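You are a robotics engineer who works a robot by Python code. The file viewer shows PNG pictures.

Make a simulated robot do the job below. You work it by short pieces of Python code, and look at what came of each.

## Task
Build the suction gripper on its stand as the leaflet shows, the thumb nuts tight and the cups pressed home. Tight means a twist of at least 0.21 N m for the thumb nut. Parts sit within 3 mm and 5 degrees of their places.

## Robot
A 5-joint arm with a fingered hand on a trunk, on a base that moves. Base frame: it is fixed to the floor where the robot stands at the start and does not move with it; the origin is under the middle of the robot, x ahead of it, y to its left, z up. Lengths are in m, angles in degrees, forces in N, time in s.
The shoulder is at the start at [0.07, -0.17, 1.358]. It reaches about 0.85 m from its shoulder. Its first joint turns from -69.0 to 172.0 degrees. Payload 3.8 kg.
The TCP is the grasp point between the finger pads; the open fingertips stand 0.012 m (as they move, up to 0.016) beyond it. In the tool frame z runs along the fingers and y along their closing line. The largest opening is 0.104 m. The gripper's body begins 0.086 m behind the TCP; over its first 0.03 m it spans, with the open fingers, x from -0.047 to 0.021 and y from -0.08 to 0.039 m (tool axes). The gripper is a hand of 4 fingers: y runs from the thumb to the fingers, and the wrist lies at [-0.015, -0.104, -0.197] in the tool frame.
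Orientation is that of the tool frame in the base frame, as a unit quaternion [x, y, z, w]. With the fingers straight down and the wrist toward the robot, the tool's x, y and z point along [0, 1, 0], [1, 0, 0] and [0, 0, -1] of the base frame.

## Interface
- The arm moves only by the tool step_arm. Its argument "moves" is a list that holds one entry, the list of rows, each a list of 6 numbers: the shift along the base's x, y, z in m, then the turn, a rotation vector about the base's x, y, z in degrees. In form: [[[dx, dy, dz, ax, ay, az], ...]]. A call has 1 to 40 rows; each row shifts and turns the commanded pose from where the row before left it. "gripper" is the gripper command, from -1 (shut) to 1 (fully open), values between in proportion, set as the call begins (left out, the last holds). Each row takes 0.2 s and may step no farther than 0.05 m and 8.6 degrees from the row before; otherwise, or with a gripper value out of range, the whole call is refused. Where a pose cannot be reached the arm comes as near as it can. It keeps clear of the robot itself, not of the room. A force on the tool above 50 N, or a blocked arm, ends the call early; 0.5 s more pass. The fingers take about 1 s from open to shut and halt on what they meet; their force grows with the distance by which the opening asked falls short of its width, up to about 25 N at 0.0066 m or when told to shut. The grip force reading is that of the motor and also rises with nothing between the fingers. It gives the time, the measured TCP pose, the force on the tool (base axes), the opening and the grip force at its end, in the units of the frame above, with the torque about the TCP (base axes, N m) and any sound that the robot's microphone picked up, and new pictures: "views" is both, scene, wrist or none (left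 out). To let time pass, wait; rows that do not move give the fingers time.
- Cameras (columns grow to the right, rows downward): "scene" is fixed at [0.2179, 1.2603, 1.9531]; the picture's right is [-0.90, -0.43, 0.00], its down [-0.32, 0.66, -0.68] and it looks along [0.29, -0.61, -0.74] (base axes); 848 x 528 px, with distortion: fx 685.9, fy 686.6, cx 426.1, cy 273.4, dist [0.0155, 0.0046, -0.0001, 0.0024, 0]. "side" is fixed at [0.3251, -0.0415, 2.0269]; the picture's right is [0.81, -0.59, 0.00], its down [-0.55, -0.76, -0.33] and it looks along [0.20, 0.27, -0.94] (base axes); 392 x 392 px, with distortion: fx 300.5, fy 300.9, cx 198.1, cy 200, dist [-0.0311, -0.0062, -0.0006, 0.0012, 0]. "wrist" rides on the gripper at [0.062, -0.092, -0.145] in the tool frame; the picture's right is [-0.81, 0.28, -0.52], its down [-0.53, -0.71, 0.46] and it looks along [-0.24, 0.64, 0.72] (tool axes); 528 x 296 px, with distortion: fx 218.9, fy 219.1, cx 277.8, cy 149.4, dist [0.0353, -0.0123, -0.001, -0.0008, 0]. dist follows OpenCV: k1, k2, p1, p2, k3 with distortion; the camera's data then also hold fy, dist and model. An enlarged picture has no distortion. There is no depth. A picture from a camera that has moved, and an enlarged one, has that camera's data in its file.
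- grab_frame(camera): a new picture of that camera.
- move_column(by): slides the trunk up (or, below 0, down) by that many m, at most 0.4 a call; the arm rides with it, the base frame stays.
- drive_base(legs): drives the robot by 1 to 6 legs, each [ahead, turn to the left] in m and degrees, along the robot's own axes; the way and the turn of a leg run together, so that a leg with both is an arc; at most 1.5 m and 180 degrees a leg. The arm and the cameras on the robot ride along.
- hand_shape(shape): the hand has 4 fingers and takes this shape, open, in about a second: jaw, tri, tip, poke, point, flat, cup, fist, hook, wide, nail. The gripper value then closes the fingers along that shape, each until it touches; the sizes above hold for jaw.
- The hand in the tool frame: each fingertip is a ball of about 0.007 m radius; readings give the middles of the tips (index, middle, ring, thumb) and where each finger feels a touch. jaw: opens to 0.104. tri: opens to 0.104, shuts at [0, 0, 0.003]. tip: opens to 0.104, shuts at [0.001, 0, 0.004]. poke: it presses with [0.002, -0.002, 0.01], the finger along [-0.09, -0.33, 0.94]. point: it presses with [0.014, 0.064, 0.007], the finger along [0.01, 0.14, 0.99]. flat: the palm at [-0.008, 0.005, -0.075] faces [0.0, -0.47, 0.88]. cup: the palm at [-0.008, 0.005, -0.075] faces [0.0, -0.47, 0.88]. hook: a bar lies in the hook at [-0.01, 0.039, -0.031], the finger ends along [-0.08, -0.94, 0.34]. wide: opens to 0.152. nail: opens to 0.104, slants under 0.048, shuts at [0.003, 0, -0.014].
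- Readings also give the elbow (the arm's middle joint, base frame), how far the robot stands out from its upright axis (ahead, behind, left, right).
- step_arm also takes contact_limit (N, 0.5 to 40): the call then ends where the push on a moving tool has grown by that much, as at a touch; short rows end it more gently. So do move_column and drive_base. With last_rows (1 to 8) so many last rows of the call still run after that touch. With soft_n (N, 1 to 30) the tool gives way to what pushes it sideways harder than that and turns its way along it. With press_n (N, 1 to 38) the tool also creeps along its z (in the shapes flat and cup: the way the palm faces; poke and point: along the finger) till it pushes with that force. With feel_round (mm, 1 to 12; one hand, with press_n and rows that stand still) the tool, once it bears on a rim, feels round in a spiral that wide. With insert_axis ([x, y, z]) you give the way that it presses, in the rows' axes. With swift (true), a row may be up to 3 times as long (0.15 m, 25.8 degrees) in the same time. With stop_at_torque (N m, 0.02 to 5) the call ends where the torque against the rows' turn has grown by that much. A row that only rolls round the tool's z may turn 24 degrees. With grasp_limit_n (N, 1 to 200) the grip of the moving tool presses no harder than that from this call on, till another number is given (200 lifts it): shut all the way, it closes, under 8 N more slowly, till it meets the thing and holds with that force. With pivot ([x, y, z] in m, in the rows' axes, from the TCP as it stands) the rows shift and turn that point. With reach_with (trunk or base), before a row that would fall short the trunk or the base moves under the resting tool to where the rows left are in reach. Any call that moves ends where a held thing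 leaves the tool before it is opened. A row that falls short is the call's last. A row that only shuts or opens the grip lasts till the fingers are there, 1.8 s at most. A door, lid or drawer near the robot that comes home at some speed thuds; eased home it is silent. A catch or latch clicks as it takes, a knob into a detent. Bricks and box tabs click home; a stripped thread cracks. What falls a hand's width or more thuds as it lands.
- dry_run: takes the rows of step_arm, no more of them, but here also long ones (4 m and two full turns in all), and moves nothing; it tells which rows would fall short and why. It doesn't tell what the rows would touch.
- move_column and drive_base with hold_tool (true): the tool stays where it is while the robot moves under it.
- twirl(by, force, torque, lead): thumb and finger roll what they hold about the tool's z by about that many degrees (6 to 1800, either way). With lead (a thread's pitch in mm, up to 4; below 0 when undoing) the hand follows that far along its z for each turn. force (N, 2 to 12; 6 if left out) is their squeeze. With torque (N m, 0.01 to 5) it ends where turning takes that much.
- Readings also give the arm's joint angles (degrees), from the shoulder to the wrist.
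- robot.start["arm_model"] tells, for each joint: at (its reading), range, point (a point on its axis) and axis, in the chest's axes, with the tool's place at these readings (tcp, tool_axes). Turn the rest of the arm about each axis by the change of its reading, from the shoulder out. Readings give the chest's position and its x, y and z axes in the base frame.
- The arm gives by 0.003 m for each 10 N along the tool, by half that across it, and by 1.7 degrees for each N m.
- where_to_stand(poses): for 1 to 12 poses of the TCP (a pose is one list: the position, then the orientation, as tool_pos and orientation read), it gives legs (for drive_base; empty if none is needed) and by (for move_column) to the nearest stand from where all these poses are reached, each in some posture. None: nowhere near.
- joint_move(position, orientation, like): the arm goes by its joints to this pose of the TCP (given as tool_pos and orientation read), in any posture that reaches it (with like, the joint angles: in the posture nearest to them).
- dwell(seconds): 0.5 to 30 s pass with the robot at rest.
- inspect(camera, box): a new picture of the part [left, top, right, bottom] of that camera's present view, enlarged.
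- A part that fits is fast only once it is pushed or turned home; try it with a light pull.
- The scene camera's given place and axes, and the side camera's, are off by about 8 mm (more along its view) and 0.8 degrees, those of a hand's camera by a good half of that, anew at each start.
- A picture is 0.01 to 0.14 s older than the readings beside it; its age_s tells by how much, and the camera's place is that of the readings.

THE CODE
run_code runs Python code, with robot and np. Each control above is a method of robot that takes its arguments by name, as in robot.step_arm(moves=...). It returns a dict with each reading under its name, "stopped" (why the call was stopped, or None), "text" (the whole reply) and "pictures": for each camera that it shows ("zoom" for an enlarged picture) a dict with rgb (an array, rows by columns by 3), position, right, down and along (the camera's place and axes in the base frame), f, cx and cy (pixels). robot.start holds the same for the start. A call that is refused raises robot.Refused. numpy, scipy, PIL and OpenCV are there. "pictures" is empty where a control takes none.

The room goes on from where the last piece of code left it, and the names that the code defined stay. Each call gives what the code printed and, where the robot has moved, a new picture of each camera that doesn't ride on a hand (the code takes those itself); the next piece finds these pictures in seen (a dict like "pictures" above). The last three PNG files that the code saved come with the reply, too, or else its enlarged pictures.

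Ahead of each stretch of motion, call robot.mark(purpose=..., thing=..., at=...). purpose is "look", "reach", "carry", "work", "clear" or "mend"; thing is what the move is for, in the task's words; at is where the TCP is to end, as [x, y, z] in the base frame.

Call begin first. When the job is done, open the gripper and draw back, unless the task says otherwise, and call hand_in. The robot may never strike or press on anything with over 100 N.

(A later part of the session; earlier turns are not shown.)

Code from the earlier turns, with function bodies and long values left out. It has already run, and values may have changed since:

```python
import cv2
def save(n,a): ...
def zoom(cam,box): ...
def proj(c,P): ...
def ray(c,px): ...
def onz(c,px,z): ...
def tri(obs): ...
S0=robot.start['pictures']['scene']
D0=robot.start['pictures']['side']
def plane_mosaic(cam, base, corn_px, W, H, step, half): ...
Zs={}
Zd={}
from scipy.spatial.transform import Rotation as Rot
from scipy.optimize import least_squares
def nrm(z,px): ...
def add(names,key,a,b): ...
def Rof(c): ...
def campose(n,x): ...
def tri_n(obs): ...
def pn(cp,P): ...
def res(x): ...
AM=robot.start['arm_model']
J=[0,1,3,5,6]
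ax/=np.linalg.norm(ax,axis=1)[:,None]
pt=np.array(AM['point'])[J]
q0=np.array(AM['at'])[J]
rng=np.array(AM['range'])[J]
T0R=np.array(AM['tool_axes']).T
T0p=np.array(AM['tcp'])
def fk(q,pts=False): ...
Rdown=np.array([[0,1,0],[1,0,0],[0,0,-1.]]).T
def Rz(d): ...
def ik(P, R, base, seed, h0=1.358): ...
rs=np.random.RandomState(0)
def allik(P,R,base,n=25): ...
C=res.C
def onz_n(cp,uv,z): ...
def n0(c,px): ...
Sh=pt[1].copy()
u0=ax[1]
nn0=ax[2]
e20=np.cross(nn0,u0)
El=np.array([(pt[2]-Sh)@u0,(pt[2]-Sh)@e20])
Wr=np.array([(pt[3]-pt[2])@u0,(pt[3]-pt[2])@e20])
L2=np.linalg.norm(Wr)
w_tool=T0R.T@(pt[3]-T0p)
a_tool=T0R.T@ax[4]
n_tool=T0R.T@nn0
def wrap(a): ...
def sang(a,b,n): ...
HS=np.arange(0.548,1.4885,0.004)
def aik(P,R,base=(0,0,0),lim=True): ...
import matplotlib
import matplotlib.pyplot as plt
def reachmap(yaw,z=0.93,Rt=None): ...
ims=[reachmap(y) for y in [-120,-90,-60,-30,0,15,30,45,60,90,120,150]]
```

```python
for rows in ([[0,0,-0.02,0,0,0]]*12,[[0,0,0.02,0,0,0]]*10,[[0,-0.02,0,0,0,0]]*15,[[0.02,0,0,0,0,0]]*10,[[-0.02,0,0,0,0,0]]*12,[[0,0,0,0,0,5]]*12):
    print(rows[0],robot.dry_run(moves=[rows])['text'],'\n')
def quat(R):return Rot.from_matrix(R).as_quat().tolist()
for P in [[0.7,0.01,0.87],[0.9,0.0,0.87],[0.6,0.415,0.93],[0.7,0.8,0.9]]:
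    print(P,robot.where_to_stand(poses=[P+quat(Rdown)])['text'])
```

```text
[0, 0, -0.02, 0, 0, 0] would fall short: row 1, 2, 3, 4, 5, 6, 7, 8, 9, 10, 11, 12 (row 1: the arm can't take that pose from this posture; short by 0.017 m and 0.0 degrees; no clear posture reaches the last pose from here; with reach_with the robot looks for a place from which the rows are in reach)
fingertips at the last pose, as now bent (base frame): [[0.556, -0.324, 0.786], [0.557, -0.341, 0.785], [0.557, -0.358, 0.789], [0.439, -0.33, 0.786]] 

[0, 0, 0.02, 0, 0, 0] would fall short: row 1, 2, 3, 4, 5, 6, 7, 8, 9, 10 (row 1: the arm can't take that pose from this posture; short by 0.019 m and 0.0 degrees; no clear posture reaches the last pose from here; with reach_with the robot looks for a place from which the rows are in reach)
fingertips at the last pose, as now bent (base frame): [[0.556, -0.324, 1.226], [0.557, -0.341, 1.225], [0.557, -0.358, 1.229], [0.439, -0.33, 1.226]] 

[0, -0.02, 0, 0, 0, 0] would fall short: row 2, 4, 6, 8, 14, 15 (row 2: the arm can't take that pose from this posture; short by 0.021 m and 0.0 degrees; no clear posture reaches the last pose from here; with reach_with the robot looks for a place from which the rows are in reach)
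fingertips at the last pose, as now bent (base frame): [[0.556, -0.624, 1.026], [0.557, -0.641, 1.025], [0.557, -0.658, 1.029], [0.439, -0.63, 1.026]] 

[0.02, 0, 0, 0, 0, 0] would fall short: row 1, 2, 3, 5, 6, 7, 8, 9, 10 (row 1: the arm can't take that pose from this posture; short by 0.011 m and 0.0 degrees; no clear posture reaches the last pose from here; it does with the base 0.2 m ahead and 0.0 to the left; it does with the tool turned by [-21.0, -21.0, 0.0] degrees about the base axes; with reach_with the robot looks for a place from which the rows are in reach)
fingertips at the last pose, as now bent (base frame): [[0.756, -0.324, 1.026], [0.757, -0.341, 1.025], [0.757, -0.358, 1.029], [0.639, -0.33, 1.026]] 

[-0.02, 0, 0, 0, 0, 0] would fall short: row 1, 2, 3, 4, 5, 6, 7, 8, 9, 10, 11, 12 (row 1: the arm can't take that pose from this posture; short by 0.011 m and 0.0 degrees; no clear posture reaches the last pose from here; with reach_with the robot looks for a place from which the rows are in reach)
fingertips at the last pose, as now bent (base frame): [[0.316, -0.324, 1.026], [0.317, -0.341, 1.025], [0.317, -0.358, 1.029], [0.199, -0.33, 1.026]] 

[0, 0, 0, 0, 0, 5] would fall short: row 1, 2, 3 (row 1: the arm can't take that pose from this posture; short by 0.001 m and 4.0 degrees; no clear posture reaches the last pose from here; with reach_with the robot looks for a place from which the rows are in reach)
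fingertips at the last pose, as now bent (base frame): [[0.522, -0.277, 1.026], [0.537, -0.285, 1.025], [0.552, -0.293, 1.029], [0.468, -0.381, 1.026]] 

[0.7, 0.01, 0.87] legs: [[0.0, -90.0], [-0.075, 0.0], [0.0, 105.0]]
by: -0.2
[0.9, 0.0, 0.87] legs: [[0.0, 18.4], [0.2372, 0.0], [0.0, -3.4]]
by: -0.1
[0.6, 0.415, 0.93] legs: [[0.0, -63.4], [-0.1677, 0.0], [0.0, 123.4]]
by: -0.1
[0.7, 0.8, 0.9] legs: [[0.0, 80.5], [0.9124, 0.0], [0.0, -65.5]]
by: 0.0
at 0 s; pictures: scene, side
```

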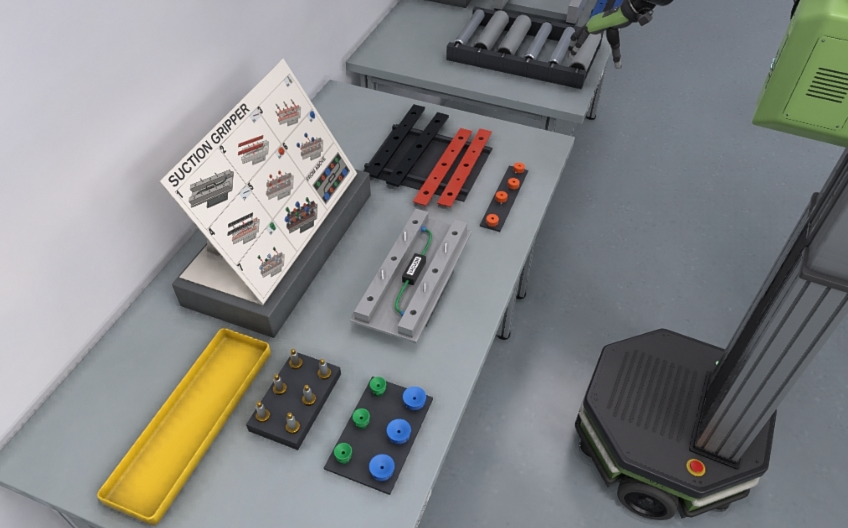

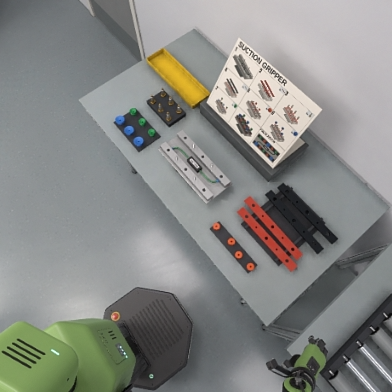

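```python
print(aik([0.7,0.01,0.87],Rdown,(0,0.075,15)),1.158)
print(aik([0.9,0.0,0.87],Rdown,(0.225,0.075,15)),1.258)
print(aik([0.6,0.415,0.93],Rdown,(-0.075,0.15,60)),1.258)
print(aik([0.7,0.8,0.9],Rdown,(0.15,0.9,15)),1.358)
for d in (0.001,0.002,0.003,0.004,0.005,0.008,0.012,0.04):
    print(d,robot.dry_run(moves=[[[0,0,-d,0,0,0]]])['text'].split('\n')[0][:150])
for d in (0.5,1,1.5,2,3):
    print(d,robot.dry_run(moves=[[[0,0,0,0,0,d]]])['text'].split('\n')[0][:150])
print(robot.dry_run(moves=[[[0,0,-0.002,0,0,0]]*20])['text'])
print(robot.dry_run(moves=[[[0,0,-0.1,0,0,0]]])['text'])
print([m for m in dir(robot) if not m.startswith('_')])
```

```text
[(array([  54.8185,    9.4498,   88.1988, -106.7371,    9.0521]), np.float64(1.0271183738964897), np.float64(8.26291528792359)), (array([ 37.5953,   8.956 ,  84.0063, -85.5399,  11.8408]), np.float64(1.1910842014135645), np.float64(29.460105688194233))] 1.158
[(array([ 27.1751,   9.0584,  80.7546, -71.996 ,  13.4746]), np.float64(1.2921396651454369), np.float64(32.058367093981786))] 1.258
[(array([  45.4831,   33.9314,   92.298 , -113.3115,   40.5751]), np.float64(1.1114458499993554), np.float64(1.6884827897080754)), (array([ 30.2557,  31.7645,  87.9382, -96.1356,  49.0946]), np.float64(1.2487213819274647), np.float64(18.86438478602048))] 1.258
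[(array([  3.4073,  10.5955, 101.8772, -69.6884,  17.7785]), np.float64(1.383010371981377), np.float64(33.59545268379978))] 1.358
0.001 every row is in reach
0.002 every row is in reach
0.003 every row is in reach
0.004 every row is in reach
0.005 every row is in reach
0.008 would fall short: row 1 (row 1: the arm can't take that pose from this posture; short by 0.006 m and 0.0 degrees; no clear posture reaches the last po
0.012 would fall short: row 1 (row 1: the arm can't take that pose from this posture; short by 0.01 m and 0.0 degrees; no clear posture reaches the last pos
0.04 would fall short: row 1 (row 1: the arm can't take that pose from this posture; short by 0.037 m and 0.0 degrees; no clear posture reaches the last po
0.5 every row is in reach
1 every row is in reach
1.5 every row is in reach
2 every row is in reach
3 every row is in reach
would fall short: row 4, 8, 12, 16, 20 (row 4: the arm can't take that pose from this posture; short by 0.004 m and 1.0 degrees; no clear posture reaches the last pose from here; it does with the base 0.1 m ahead and 0.0 to the left; it does with the tool turned by [-21.0, 21.0, 0.0] degrees about the base axes; with reach_with the robot looks for a place from which the rows are in reach)
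fingertips at the last pose, as now bent (base frame): [[0.556, -0.324, 0.986], [0.557, -0.341, 0.985], [0.557, -0.358, 0.989], [0.439, -0.33, 0.986]]
would fall short: row 1 (row 1: the arm can't take that pose from this posture; short by 0.097 m and 0.0 degrees; the last pose is in reach with the trunk moved by -0.1 m; with reach_with the robot looks for a place from which the rows are in reach)
fingertips at the last pose, as now bent (base frame): [[0.556, -0.324, 0.926], [0.557, -0.341, 0.925], [0.557, -0.358, 0.929], [0.439, -0.33, 0.926]]
['Refused', 'start']
at 0 s; pictures: scene, side
```

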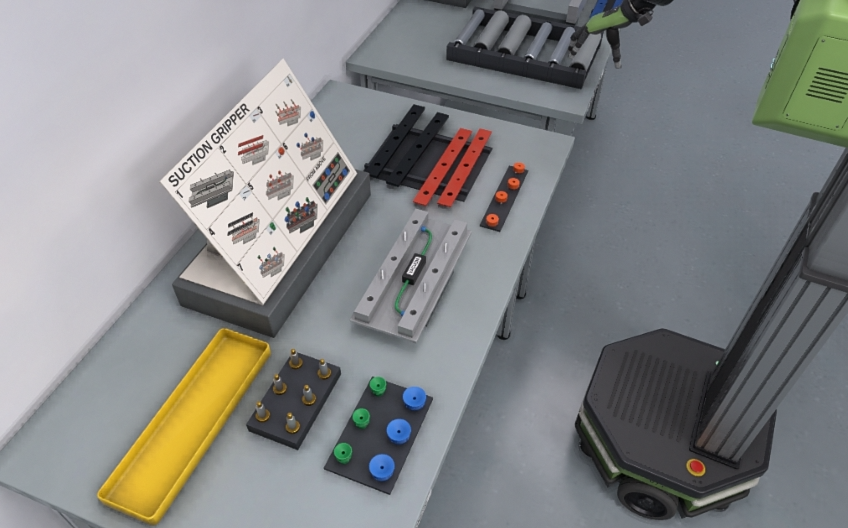

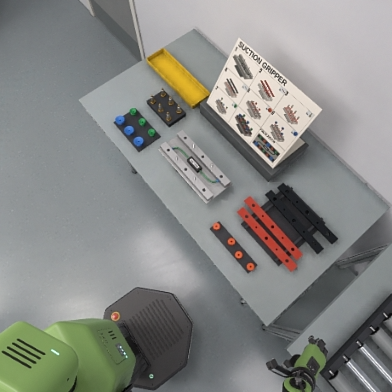

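```python
def ikv(Pc,seed=(30,5,90,-80,5),zt=(0,0,-1)):
    # position in chest frame, tool z given, yaw free
    q=np.array(seed,float);zt=np.array(zt,float)
    def f(q):
        p,R=fk(q);return np.r_[p-Pc,(R[:,2]-zt)*0.3]
    for it in range(30):
        e=f(q)
        if np.linalg.norm(e)<1e-7:break
        p,R,L=fk(q,True);Jm=np.zeros((6,5));Rr=np.eye(3)
        for i in range(5):
            a=Rr@ax[i];Jm[:3,i]=np.cross(a,p-L[i]);Jm[3:,i]=np.cross(a,R[:,2])*0.3
            Rr=Rr@Rot.from_rotvec(ax[i]*np.radians(q[i]-q0[i])).as_matrix()
        dq=-np.degrees(np.linalg.solve(Jm.T@Jm+1e-8*np.eye(5),Jm.T@e));dq*=min(1,15/abs(dq).max());q+=dq
    p,R=fk(q)
    return q,np.degrees(np.arctan2(R[1,1],R[0,1])),np.linalg.norm(f(q)),np.minimum(q-rng[:,0],rng[:,1]-q).min()
for dz in (-0.2,-0.3,-0.4,-0.5):
    print('dz',dz,'  y:',' '.join('%8.2f'%y for y in np.arange(0.15,-0.76,-0.1)))
    for x in np.arange(0.85,0.24,-0.05):
        row=[]
        for y in np.arange(0.15,-0.76,-0.1):
            q=np.array((30,5,90,-80,5.))
            for t in np.linspace(0,1,4): q,yaw,e,m=ikv(np.array([0.6,-0.17,-0.35])*(1-t)+t*np.array([x,y,dz]),q)
            row.append('%4d/%-3d'%(yaw,m) if e<1e-5 and m>0 else '   .    ')
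        print('   x %.2f    '%x,' '.join(row))
```

```text
dz -0.2   y:     0.15     0.05    -0.05    -0.15    -0.25    -0.35    -0.45    -0.55    -0.65    -0.75
   x 0.85        .        .        .        .        .        .        .        .        .        .    
   x 0.80        .        .        .        0/11     .        .        .        .        .        .    
   x 0.75        .       22/6     12/14     0/22   -11/31   -22/37     .        .        .        .    
   x 0.70        .       27/4     15/13     0/20   -14/20   -27/23   -37/31     .        .        .    
   x 0.65        .       33/2     18/11     0/11   -16/11   -33/13   -45/19   -52/32     .        .    
   x 0.60        .        .       20/5      0/3    -19/3    -38/5    -54/9    -63/19   -60/33     .    
   x 0.55        .        .        .        .        .        .      -63/0    -75/8    -75/25     .    
   x 0.50        .        .        .        .        .        .        .        .      -91/13   -73/24 
   x 0.45        .        .        .        .        .        .        .        .     -109/2    -93/29 
   x 0.40        .        .        .        .        .        .        .        .        .     -111/18 
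   x 0.35        .        .        .        .        .        .        .        .        .     -129/8  
   x 0.30        .        .        .        .        .        .        .        .        .     -148/1  
   x 0.25        .        .        .        .        .        .        .        .        .        .    
dz -0.3   y:     0.15     0.05    -0.05    -0.15    -0.25    -0.35    -0.45    -0.55    -0.65    -0.75
   x 0.85        .        .        .        .        .        .        .        .        .        .    
   x 0.80        .        .        .        .        .        .        .        .        .        .    
   x 0.75        .       22/7     12/14     0/22   -12/30   -23/37     .        .        .        .    
   x 0.70        .       28/5     15/13     0/22   -14/31   -28/36   -38/43     .        .        .    
   x 0.65        .       33/3     17/12     0/22   -16/24   -32/26   -46/31   -53/42     .        .    
   x 0.60        .       38/0     20/10     0/18   -18/18   -37/18   -54/22   -64/30   -61/23     .    
   x 0.55        .        .       23/9      0/13   -21/12   -43/11   -63/12   -77/19   -78/36     .    
   x 0.50        .        .       26/7      1/8    -23/7    -49/4    -74/3    -92/7    -94/23     .    
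   x 0.45        .        .       29/3      1/4    -26/2      .        .        .     -114/10   -96/30 
   x 0.40        .        .        .        .        .        .        .        .        .     -115/28 
   x 0.35        .        .        .        .        .        .        .        .        .     -134/19 
   x 0.30        .        .        .        .        .        .        .        .        .        .    
   x 0.25        .        .        .        .        .        .        .        .        .     -169/11 
dz -0.4   y:     0.15     0.05    -0.05    -0.15    -0.25    -0.35    -0.45    -0.55    -0.65    -0.75
   x 0.85        .        .        .        .        .        .        .        .        .        .    
   x 0.80        .        .        .        .        .        .        .        .        .        .    
   x 0.75        .        .       12/15     0/22   -11/30     .        .        .        .        .    
   x 0.70        .       26/6     14/14     0/22   -13/31   -26/38   -36/26     .        .        .    
   x 0.65        .       31/4     16/13     0/22   -15/32   -30/40   -43/47   -48/19     .        .    
   x 0.60        .       35/2     18/11     0/22   -16/33   -34/35   -50/38   -60/47     .        .    
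   x 0.55        .       39/0     20/10     0/22   -18/31   -38/30   -57/30   -72/36   -72/29     .    
   x 0.50        .        .       22/8      0/22   -20/27   -42/25   -66/22   -85/24   -89/40     .    
   x 0.45        .        .       24/6      0/18   -21/19   -47/21   -78/13  -107/10  -109/26     .    
   x 0.40        .        .       25/3      0/10   -22/11   -52/17   -98/0      .     -137/14  -106/21 
   x 0.35        .        .        .        0/2    -22/4    -56/11     .        .     -171/11  -126/21 
   x 0.30        .        .        .        .        .      -60/5      .        .        .     -143/14 
   x 0.25        .        .        .        .        .        .        .        .        .     -157/5  
dz -0.5   y:     0.15     0.05    -0.05    -0.15    -0.25    -0.35    -0.45    -0.55    -0.65    -0.75
   x 0.85        .        .        .        .        .        .        .        .        .        .    
   x 0.80        .        .        .        .        .        .        .        .        .        .    
   x 0.75        .        .        .        .        .        .        .        .        .        .    
   x 0.70        .        .       12/15     0/22   -12/30     .        .        .        .        .    
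   x 0.65        .       27/6     14/14     0/22   -13/31   -26/38   -37/26     .        .        .    
   x 0.60        .       30/4     15/13     0/22   -14/32   -29/40   -43/47     .        .        .    
   x 0.55        .       33/2     17/11     0/22   -15/33   -32/42   -48/50   -61/45     .        .    
   x 0.50        .       36/0     18/10     0/22   -16/34   -34/45   -54/46   -71/48   -73/18     .    
   x 0.45        .        .       18/8      0/22   -16/35   -36/41   -59/41   -84/38   -91/37     .    
   x 0.40        .        .       18/6      0/22   -16/27   -37/33   -66/36  -111/22  -114/39     .    
   x 0.35        .        .       17/3      0/20   -15/21   -35/27   -75/30     .     -144/23     .    
   x 0.30        .        .        .        0/15   -12/17   -27/22     .        .        .        .    
   x 0.25        .        .        .        0/12    -7/14     8/10   -59/20     .        .        .
at 0 s; pictures: none, as the robot has not moved
```

```python
def zoomP(cam,P,half=None):
    base=S0 if cam=='scene' else D0
    uv=pn(C[cam],P);cn=dict(base);
    Pn=base['position']+base['along']+uv[0]*base['right']+uv[1]*base['down']
    px=proj(base,Pn)
    if half is None: half=(70.5,44) if cam=='scene' else (32.5,32.5)
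    h,w=base['rgb'].shape[:2]
    cx=np.clip(px[0],half[0],w-half[0]);cy=np.clip(px[1],half[1],h-half[1])
    return zoom(cam,[round(cx-half[0]),round(cy-half[1]),round(cx+half[0]),round(cy+half[1])])
def up(a,k=2):return cv2.resize(a,None,fx=k,fy=k,interpolation=cv2.INTER_CUBIC)
P0=dict(res.P)
z1=zoomP('scene',(P0['n1']+P0['n2'])/2+[0,.02,0]);save('a.png',up(z1['rgb']))
z2=zoomP('scene',P0['tF1']+[-.03,0,-.02]);save('b.png',up(z2['rgb']))
z3=zoomP('scene',P0['hN1']+[0.045,0.02,0]);save('c.png',up(z3['rgb']))
print(z1['f'],z2['f'],z3['f'])
```

```text
4111.7 4115.6 4107.8
at 0 s; pictures: a.png, b.png, c.png
```

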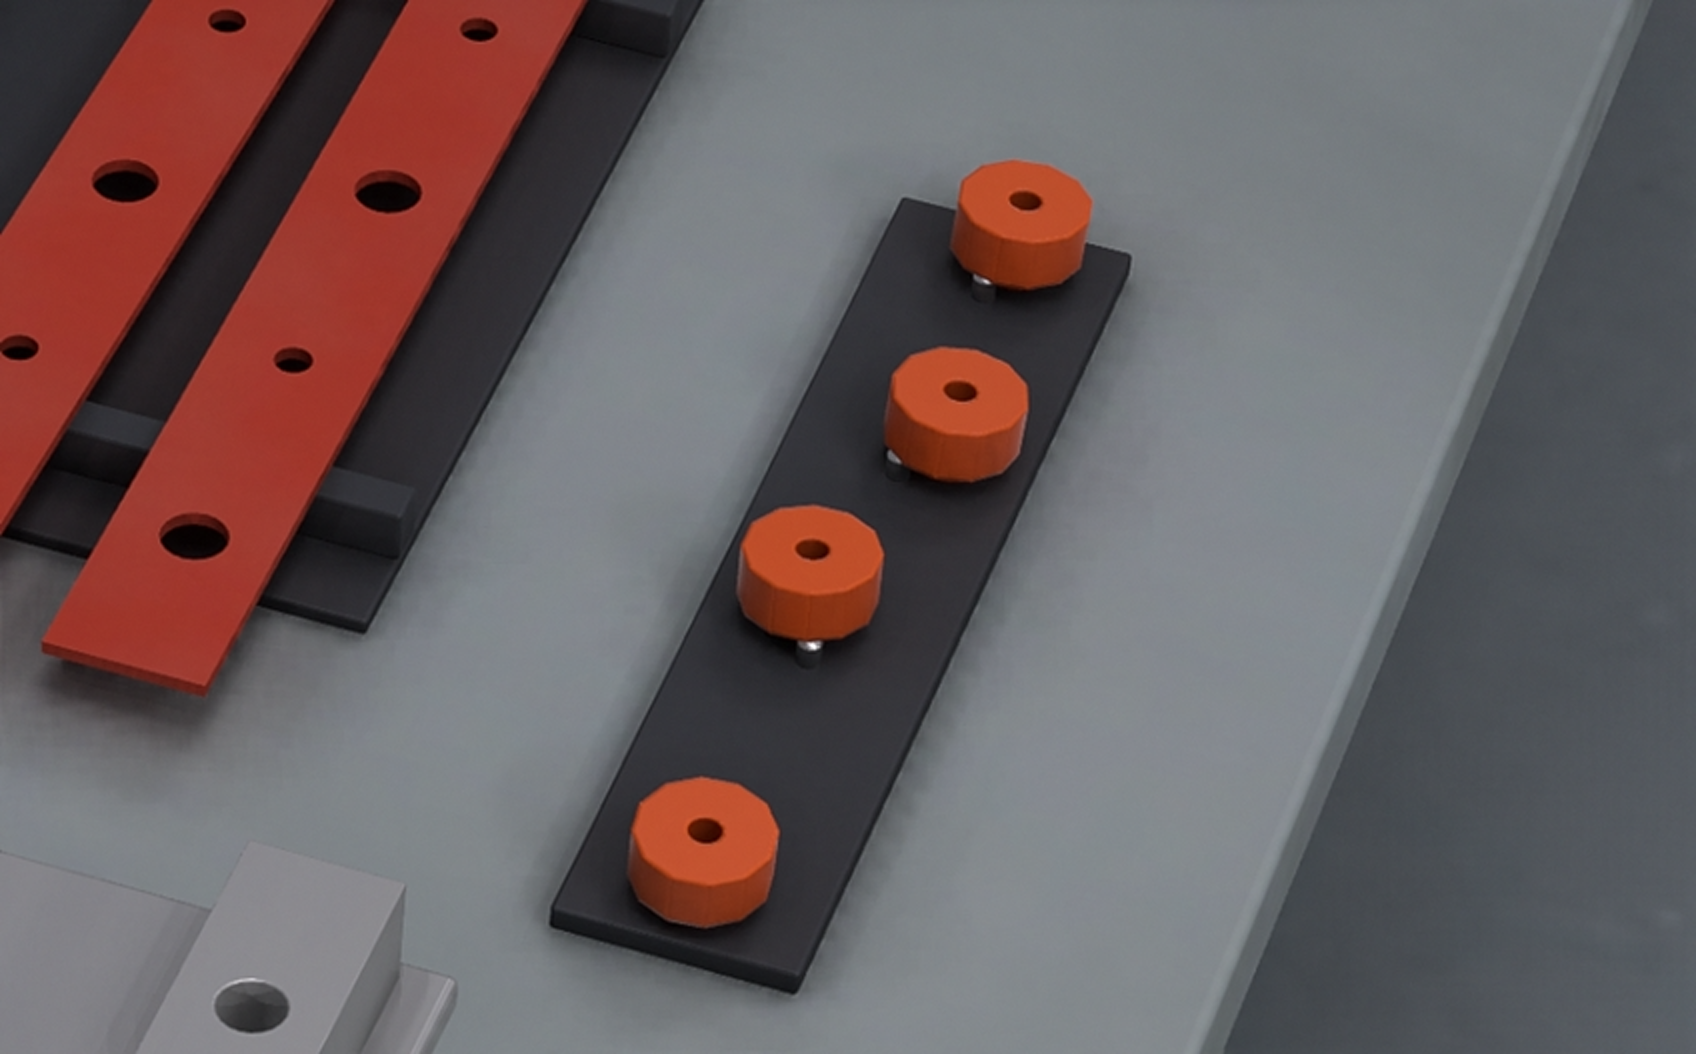

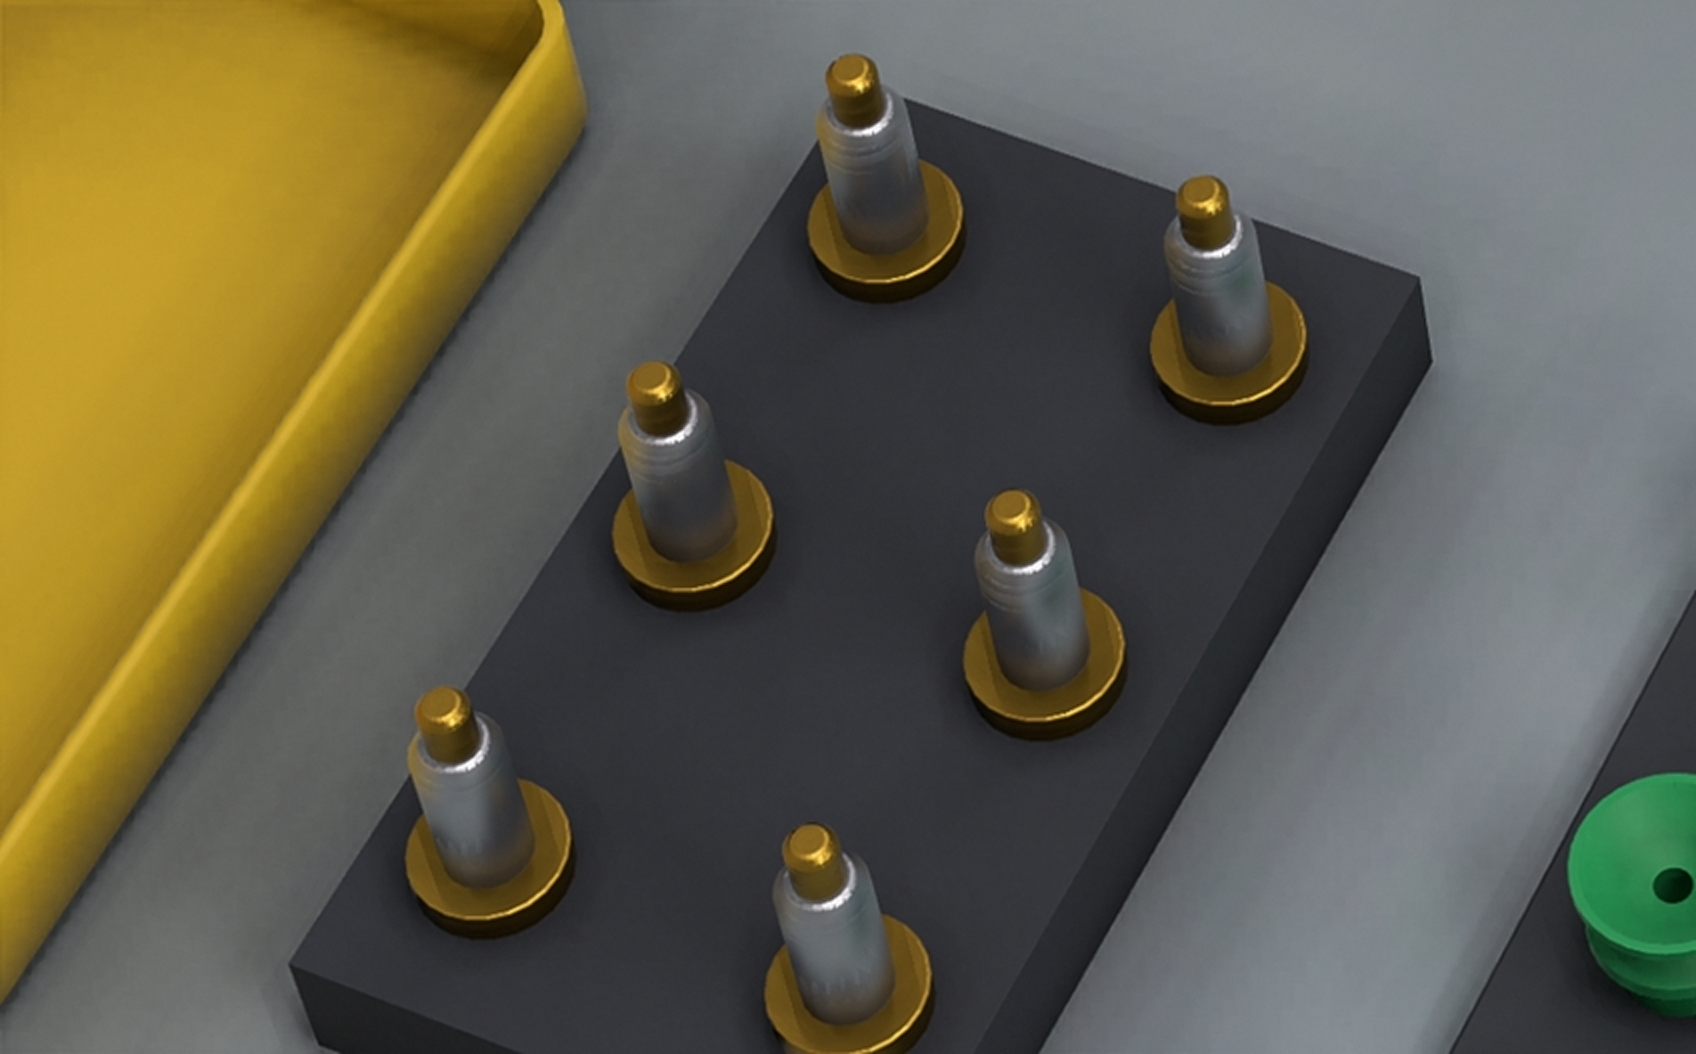

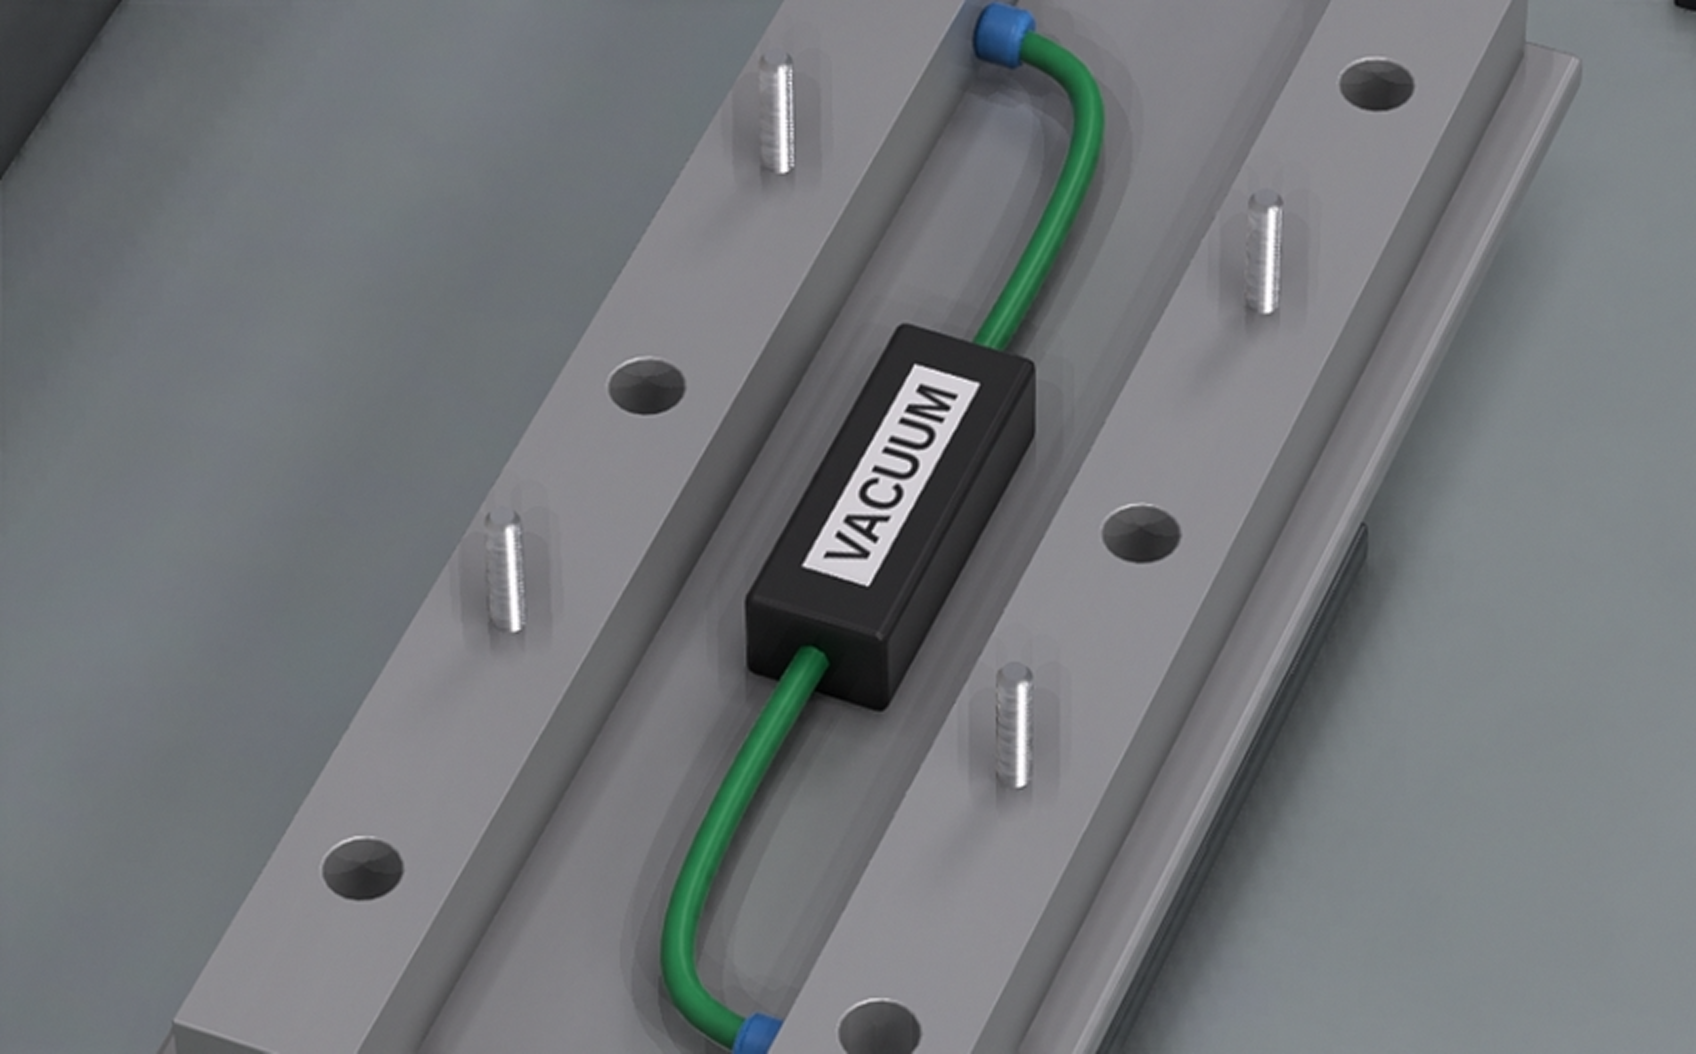

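```python
save('a.png',up(zoom('scene',[545,0,686,88])['rgb']))
w=robot.grab_frame(camera='wrist')['pictures']['wrist'];save('b.png',up(w['rgb'],3))
save('c.png',up(zoom('side',[255,305,342,392])['rgb']))
# vacuum box top corners
for a,b in [((358,257),(359,295)),((400,272),(319,322)),((447,194),(414,429)),((406,181),(455,401))]:
    print(tri_n([(C['scene'],nrm(Zs['stand'],a)),(C['side'],nrm(Zd['stand'],(np.array(b)+.5)/2-.5))]))
```

```text
[0.6494 0.4506 0.9295]
[0.6259 0.4499 0.929 ]
[0.6305 0.3836 0.924 ]
[0.6543 0.3844 0.9237]
at 0 s; pictures: a.png, b.png, c.png
```

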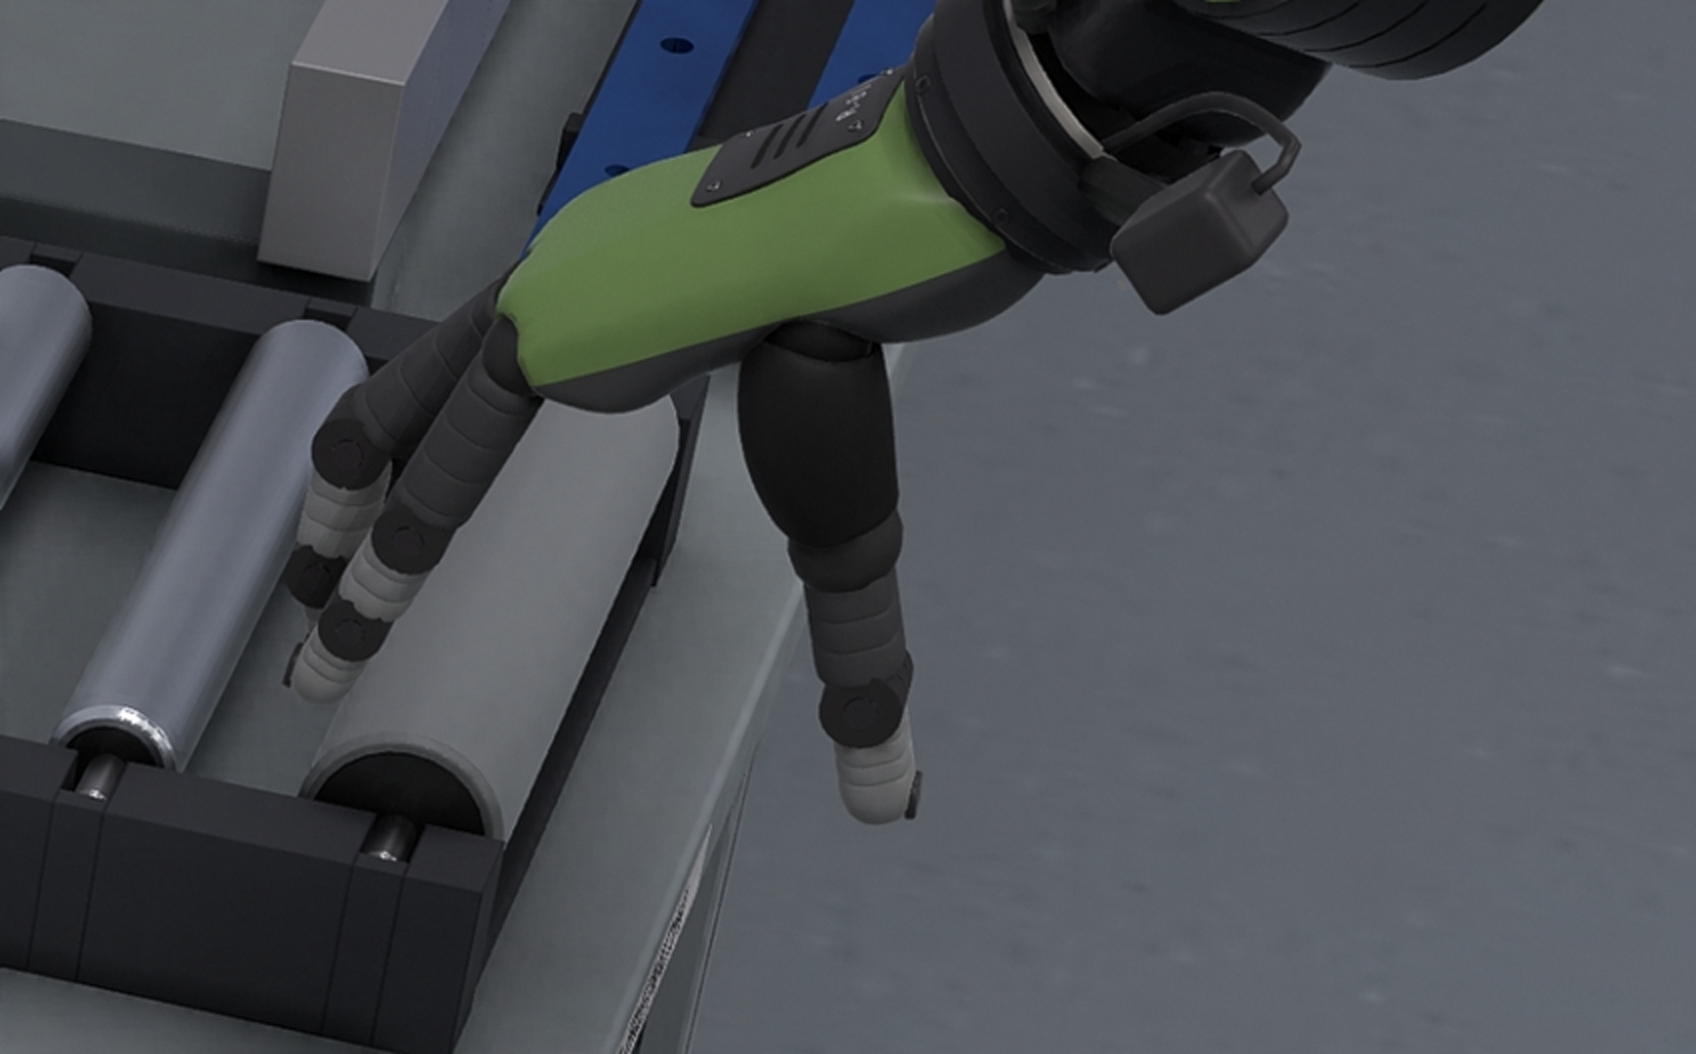

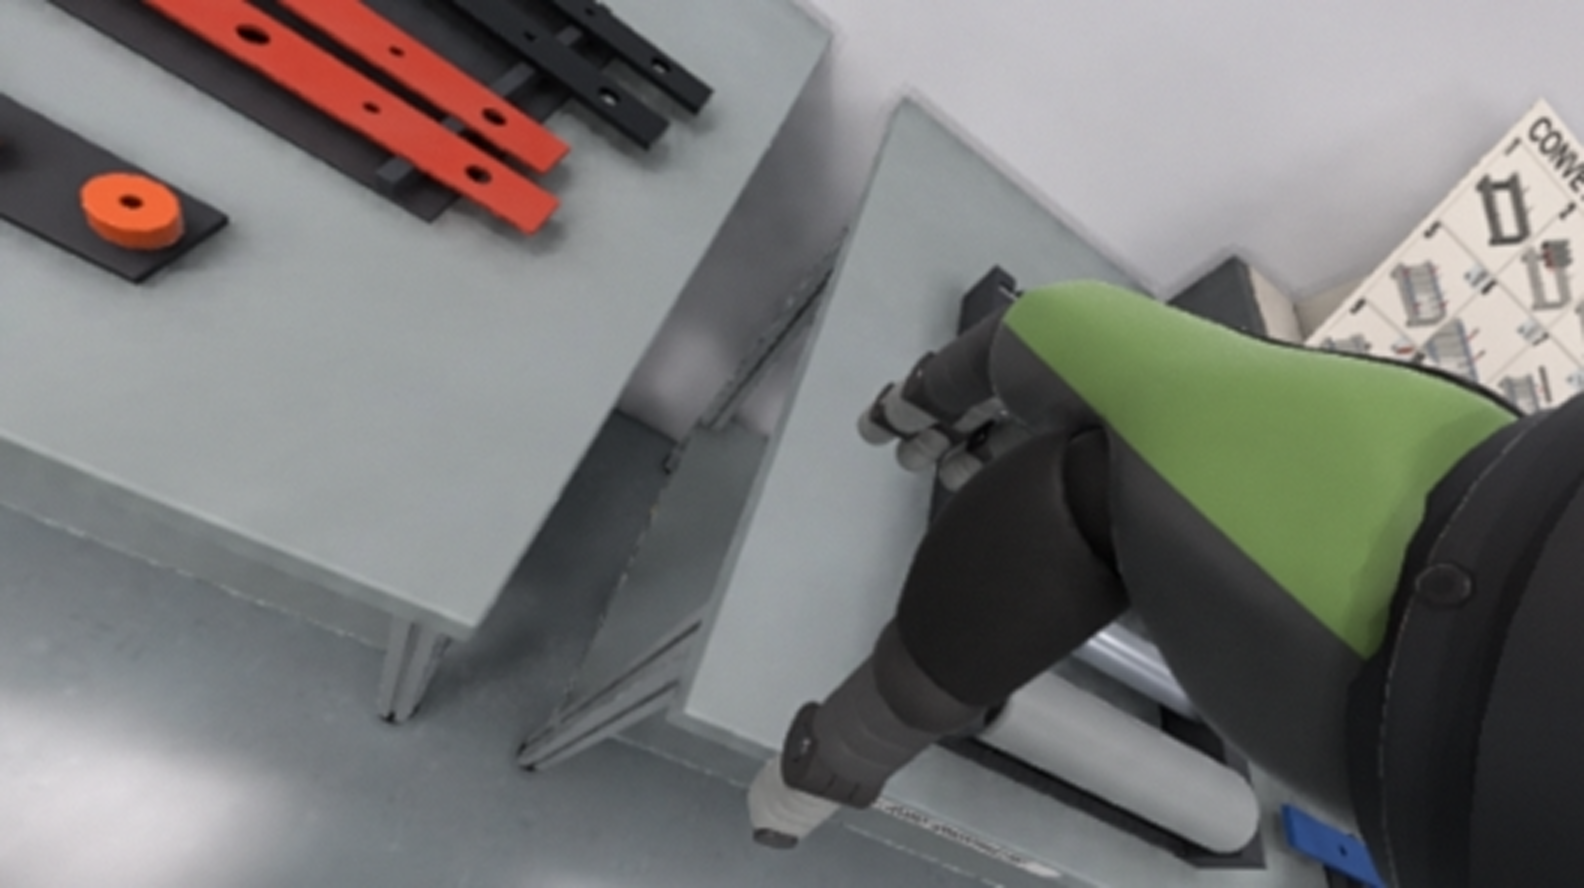

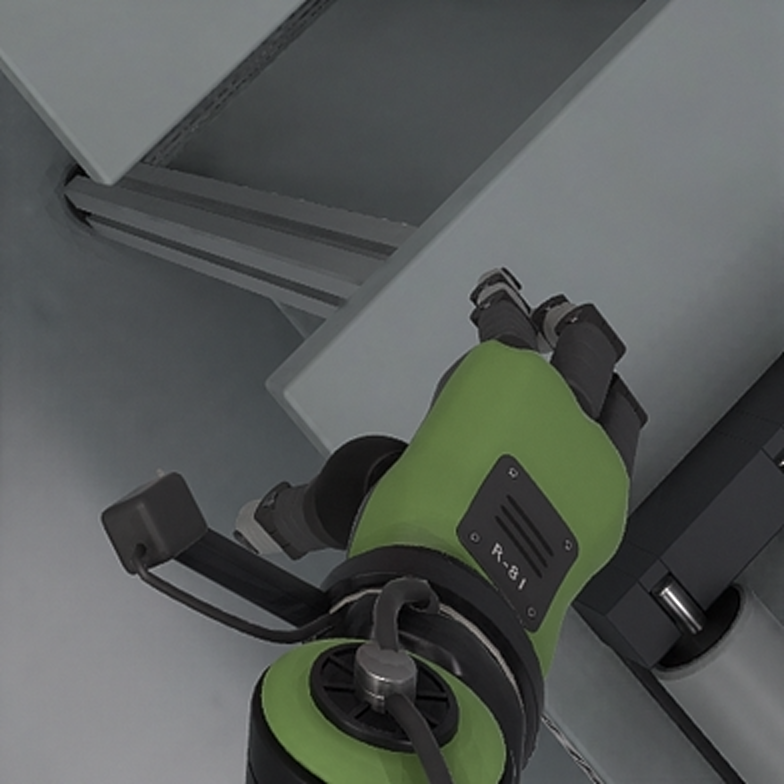

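```python
from scipy.ndimage import map_coordinates, gaussian_filter
from scipy.optimize import minimize, brentq
def pix(z,cp,P):
    uv=pn(cp,P);return np.stack([uv[...,0]*z['f']+z['cx'],uv[...,1]*z['f']+z['cy']],-1)
def circ(z,cp,P,r,search=0.0015,arc=None,sig=0.8,fixr=False):
    """fit a horizontal circle near P; returns centre on plane z=P[2], radius, score"""
    im=z.setdefault('_f%.1f'%sig,None)
    if im is None: im=z['_f%.1f'%sig]=np.stack([gaussian_filter(np.sqrt(z['rgb'][...,k].astype(float)+4),sig) for k in range(3)],-1)
    th=np.linspace(0,2*np.pi,90,endpoint=False) if arc is None else np.radians(np.linspace(arc[0],arc[1],70))
    e=np.stack([np.cos(th),np.sin(th),0*th],1);P=np.array(P,float)
    mm=np.linalg.norm(P-cp[0])/z['f']*1.0
    def sc(x):
        c=P+[x[0]*1e-3,x[1]*1e-3,0];rr=r+(0 if fixr else x[2]*1e-3)
        a=pix(z,cp,c+e*(rr+mm));b=pix(z,cp,c+e*(rr-mm))
        d=np.stack([map_coordinates(im[...,k],a.T[::-1],order=1,mode='nearest')-map_coordinates(im[...,k],b.T[::-1],order=1,mode='nearest') for k in range(3)],1)
        return -np.mean(np.linalg.norm(d,axis=1)**0.6)+0.3*max(0,abs(x[2])-0.5)**2
    st=max(0.3,mm*1e3);g=np.arange(-search*1e3,search*1e3+1e-6,st)
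    best=min(((sc((a,b,0)),a,b) for a in g for b in g))
    x0=np.array([best[1],best[2],0.])
    s=minimize(sc,x0,method='Nelder-Mead',options=dict(initial_simplex=np.vstack([x0,x0+np.eye(3)*0.25]),xatol=0.01,fatol=1e-4))
    return P+[s.x[0]*1e-3,s.x[1]*1e-3,0],r+(0 if fixr else s.x[2]*1e-3),-s.fun
def crop(z,cp,P,r,size=140,extra=()):
    c=pix(z,cp,P);k=size/(2*1.7*r*z['f']/np.linalg.norm(P-cp[0]))
    M=np.array([[k,0,size/2-k*c[0]],[0,k,size/2-k*c[1]]]);im=cv2.warpAffine(z['rgb'],M,(size,size),flags=cv2.INTER_CUBIC)
    if im.mean()<50: im=np.clip(im*3.0,0,255).astype(np.uint8)
    for t in np.linspace(0,2*np.pi,16,endpoint=False):
        p=M@np.r_[pix(z,cp,P+r*np.array([np.cos(t),np.sin(t),0])),1];cv2.circle(im,(int(p[0]*16),int(p[1]*16)),14,(0,255,255),-1,cv2.LINE_AA,4)
    return im
def sheet(ims,n=12):
    ims=list(ims);ims+=[ims[0]*0]*(-len(ims)%n);return np.vstack([np.hstack(ims[i:i+n]) for i in range(0,len(ims),n)])
RAD={}
for n in P0:
    if n[0]=='h':RAD[n]=.0065
    if n[0]=='r':RAD[n]=.007 if int(n[2])%2==0 else .004
    if n[0]=='k':RAD[n]=.008 if int(n[2])%2==0 else .004
    if n[0]=='n':RAD[n]=.0034
    if n[0]=='g':RAD[n]=.015
    if n[0]=='b':RAD[n]=.021
G={n:P0[n].copy() for n in RAD}
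for n in G:
    if n[0] in 'gb':G[n][2]+=0.006
for k in ['F0','F1','F2','N0','N1','N2']:
    G['f'+k]=P0['t'+k]-[0,0,0.042];RAD['f'+k]=.012
OBS=[];ims=[]
for cam in('scene','side'):
    for n in G:
        z=zoomP(cam,G[n]);c,r,s=circ(z,C[cam],G[n],RAD[n],search=.004 if n[0] in 'gbf' else .001)
        OBS.append([n,cam,pn(C[cam],c),1.0]);im=crop(z,C[cam],c,r);cv2.putText(im,'%s %.1f'%(n,r*2e3),(2,12),0,.45,(255,255,0));ims.append(im)
save('a.png',sheet(ims))
```

```text
at 0 s; pictures: a.png
```

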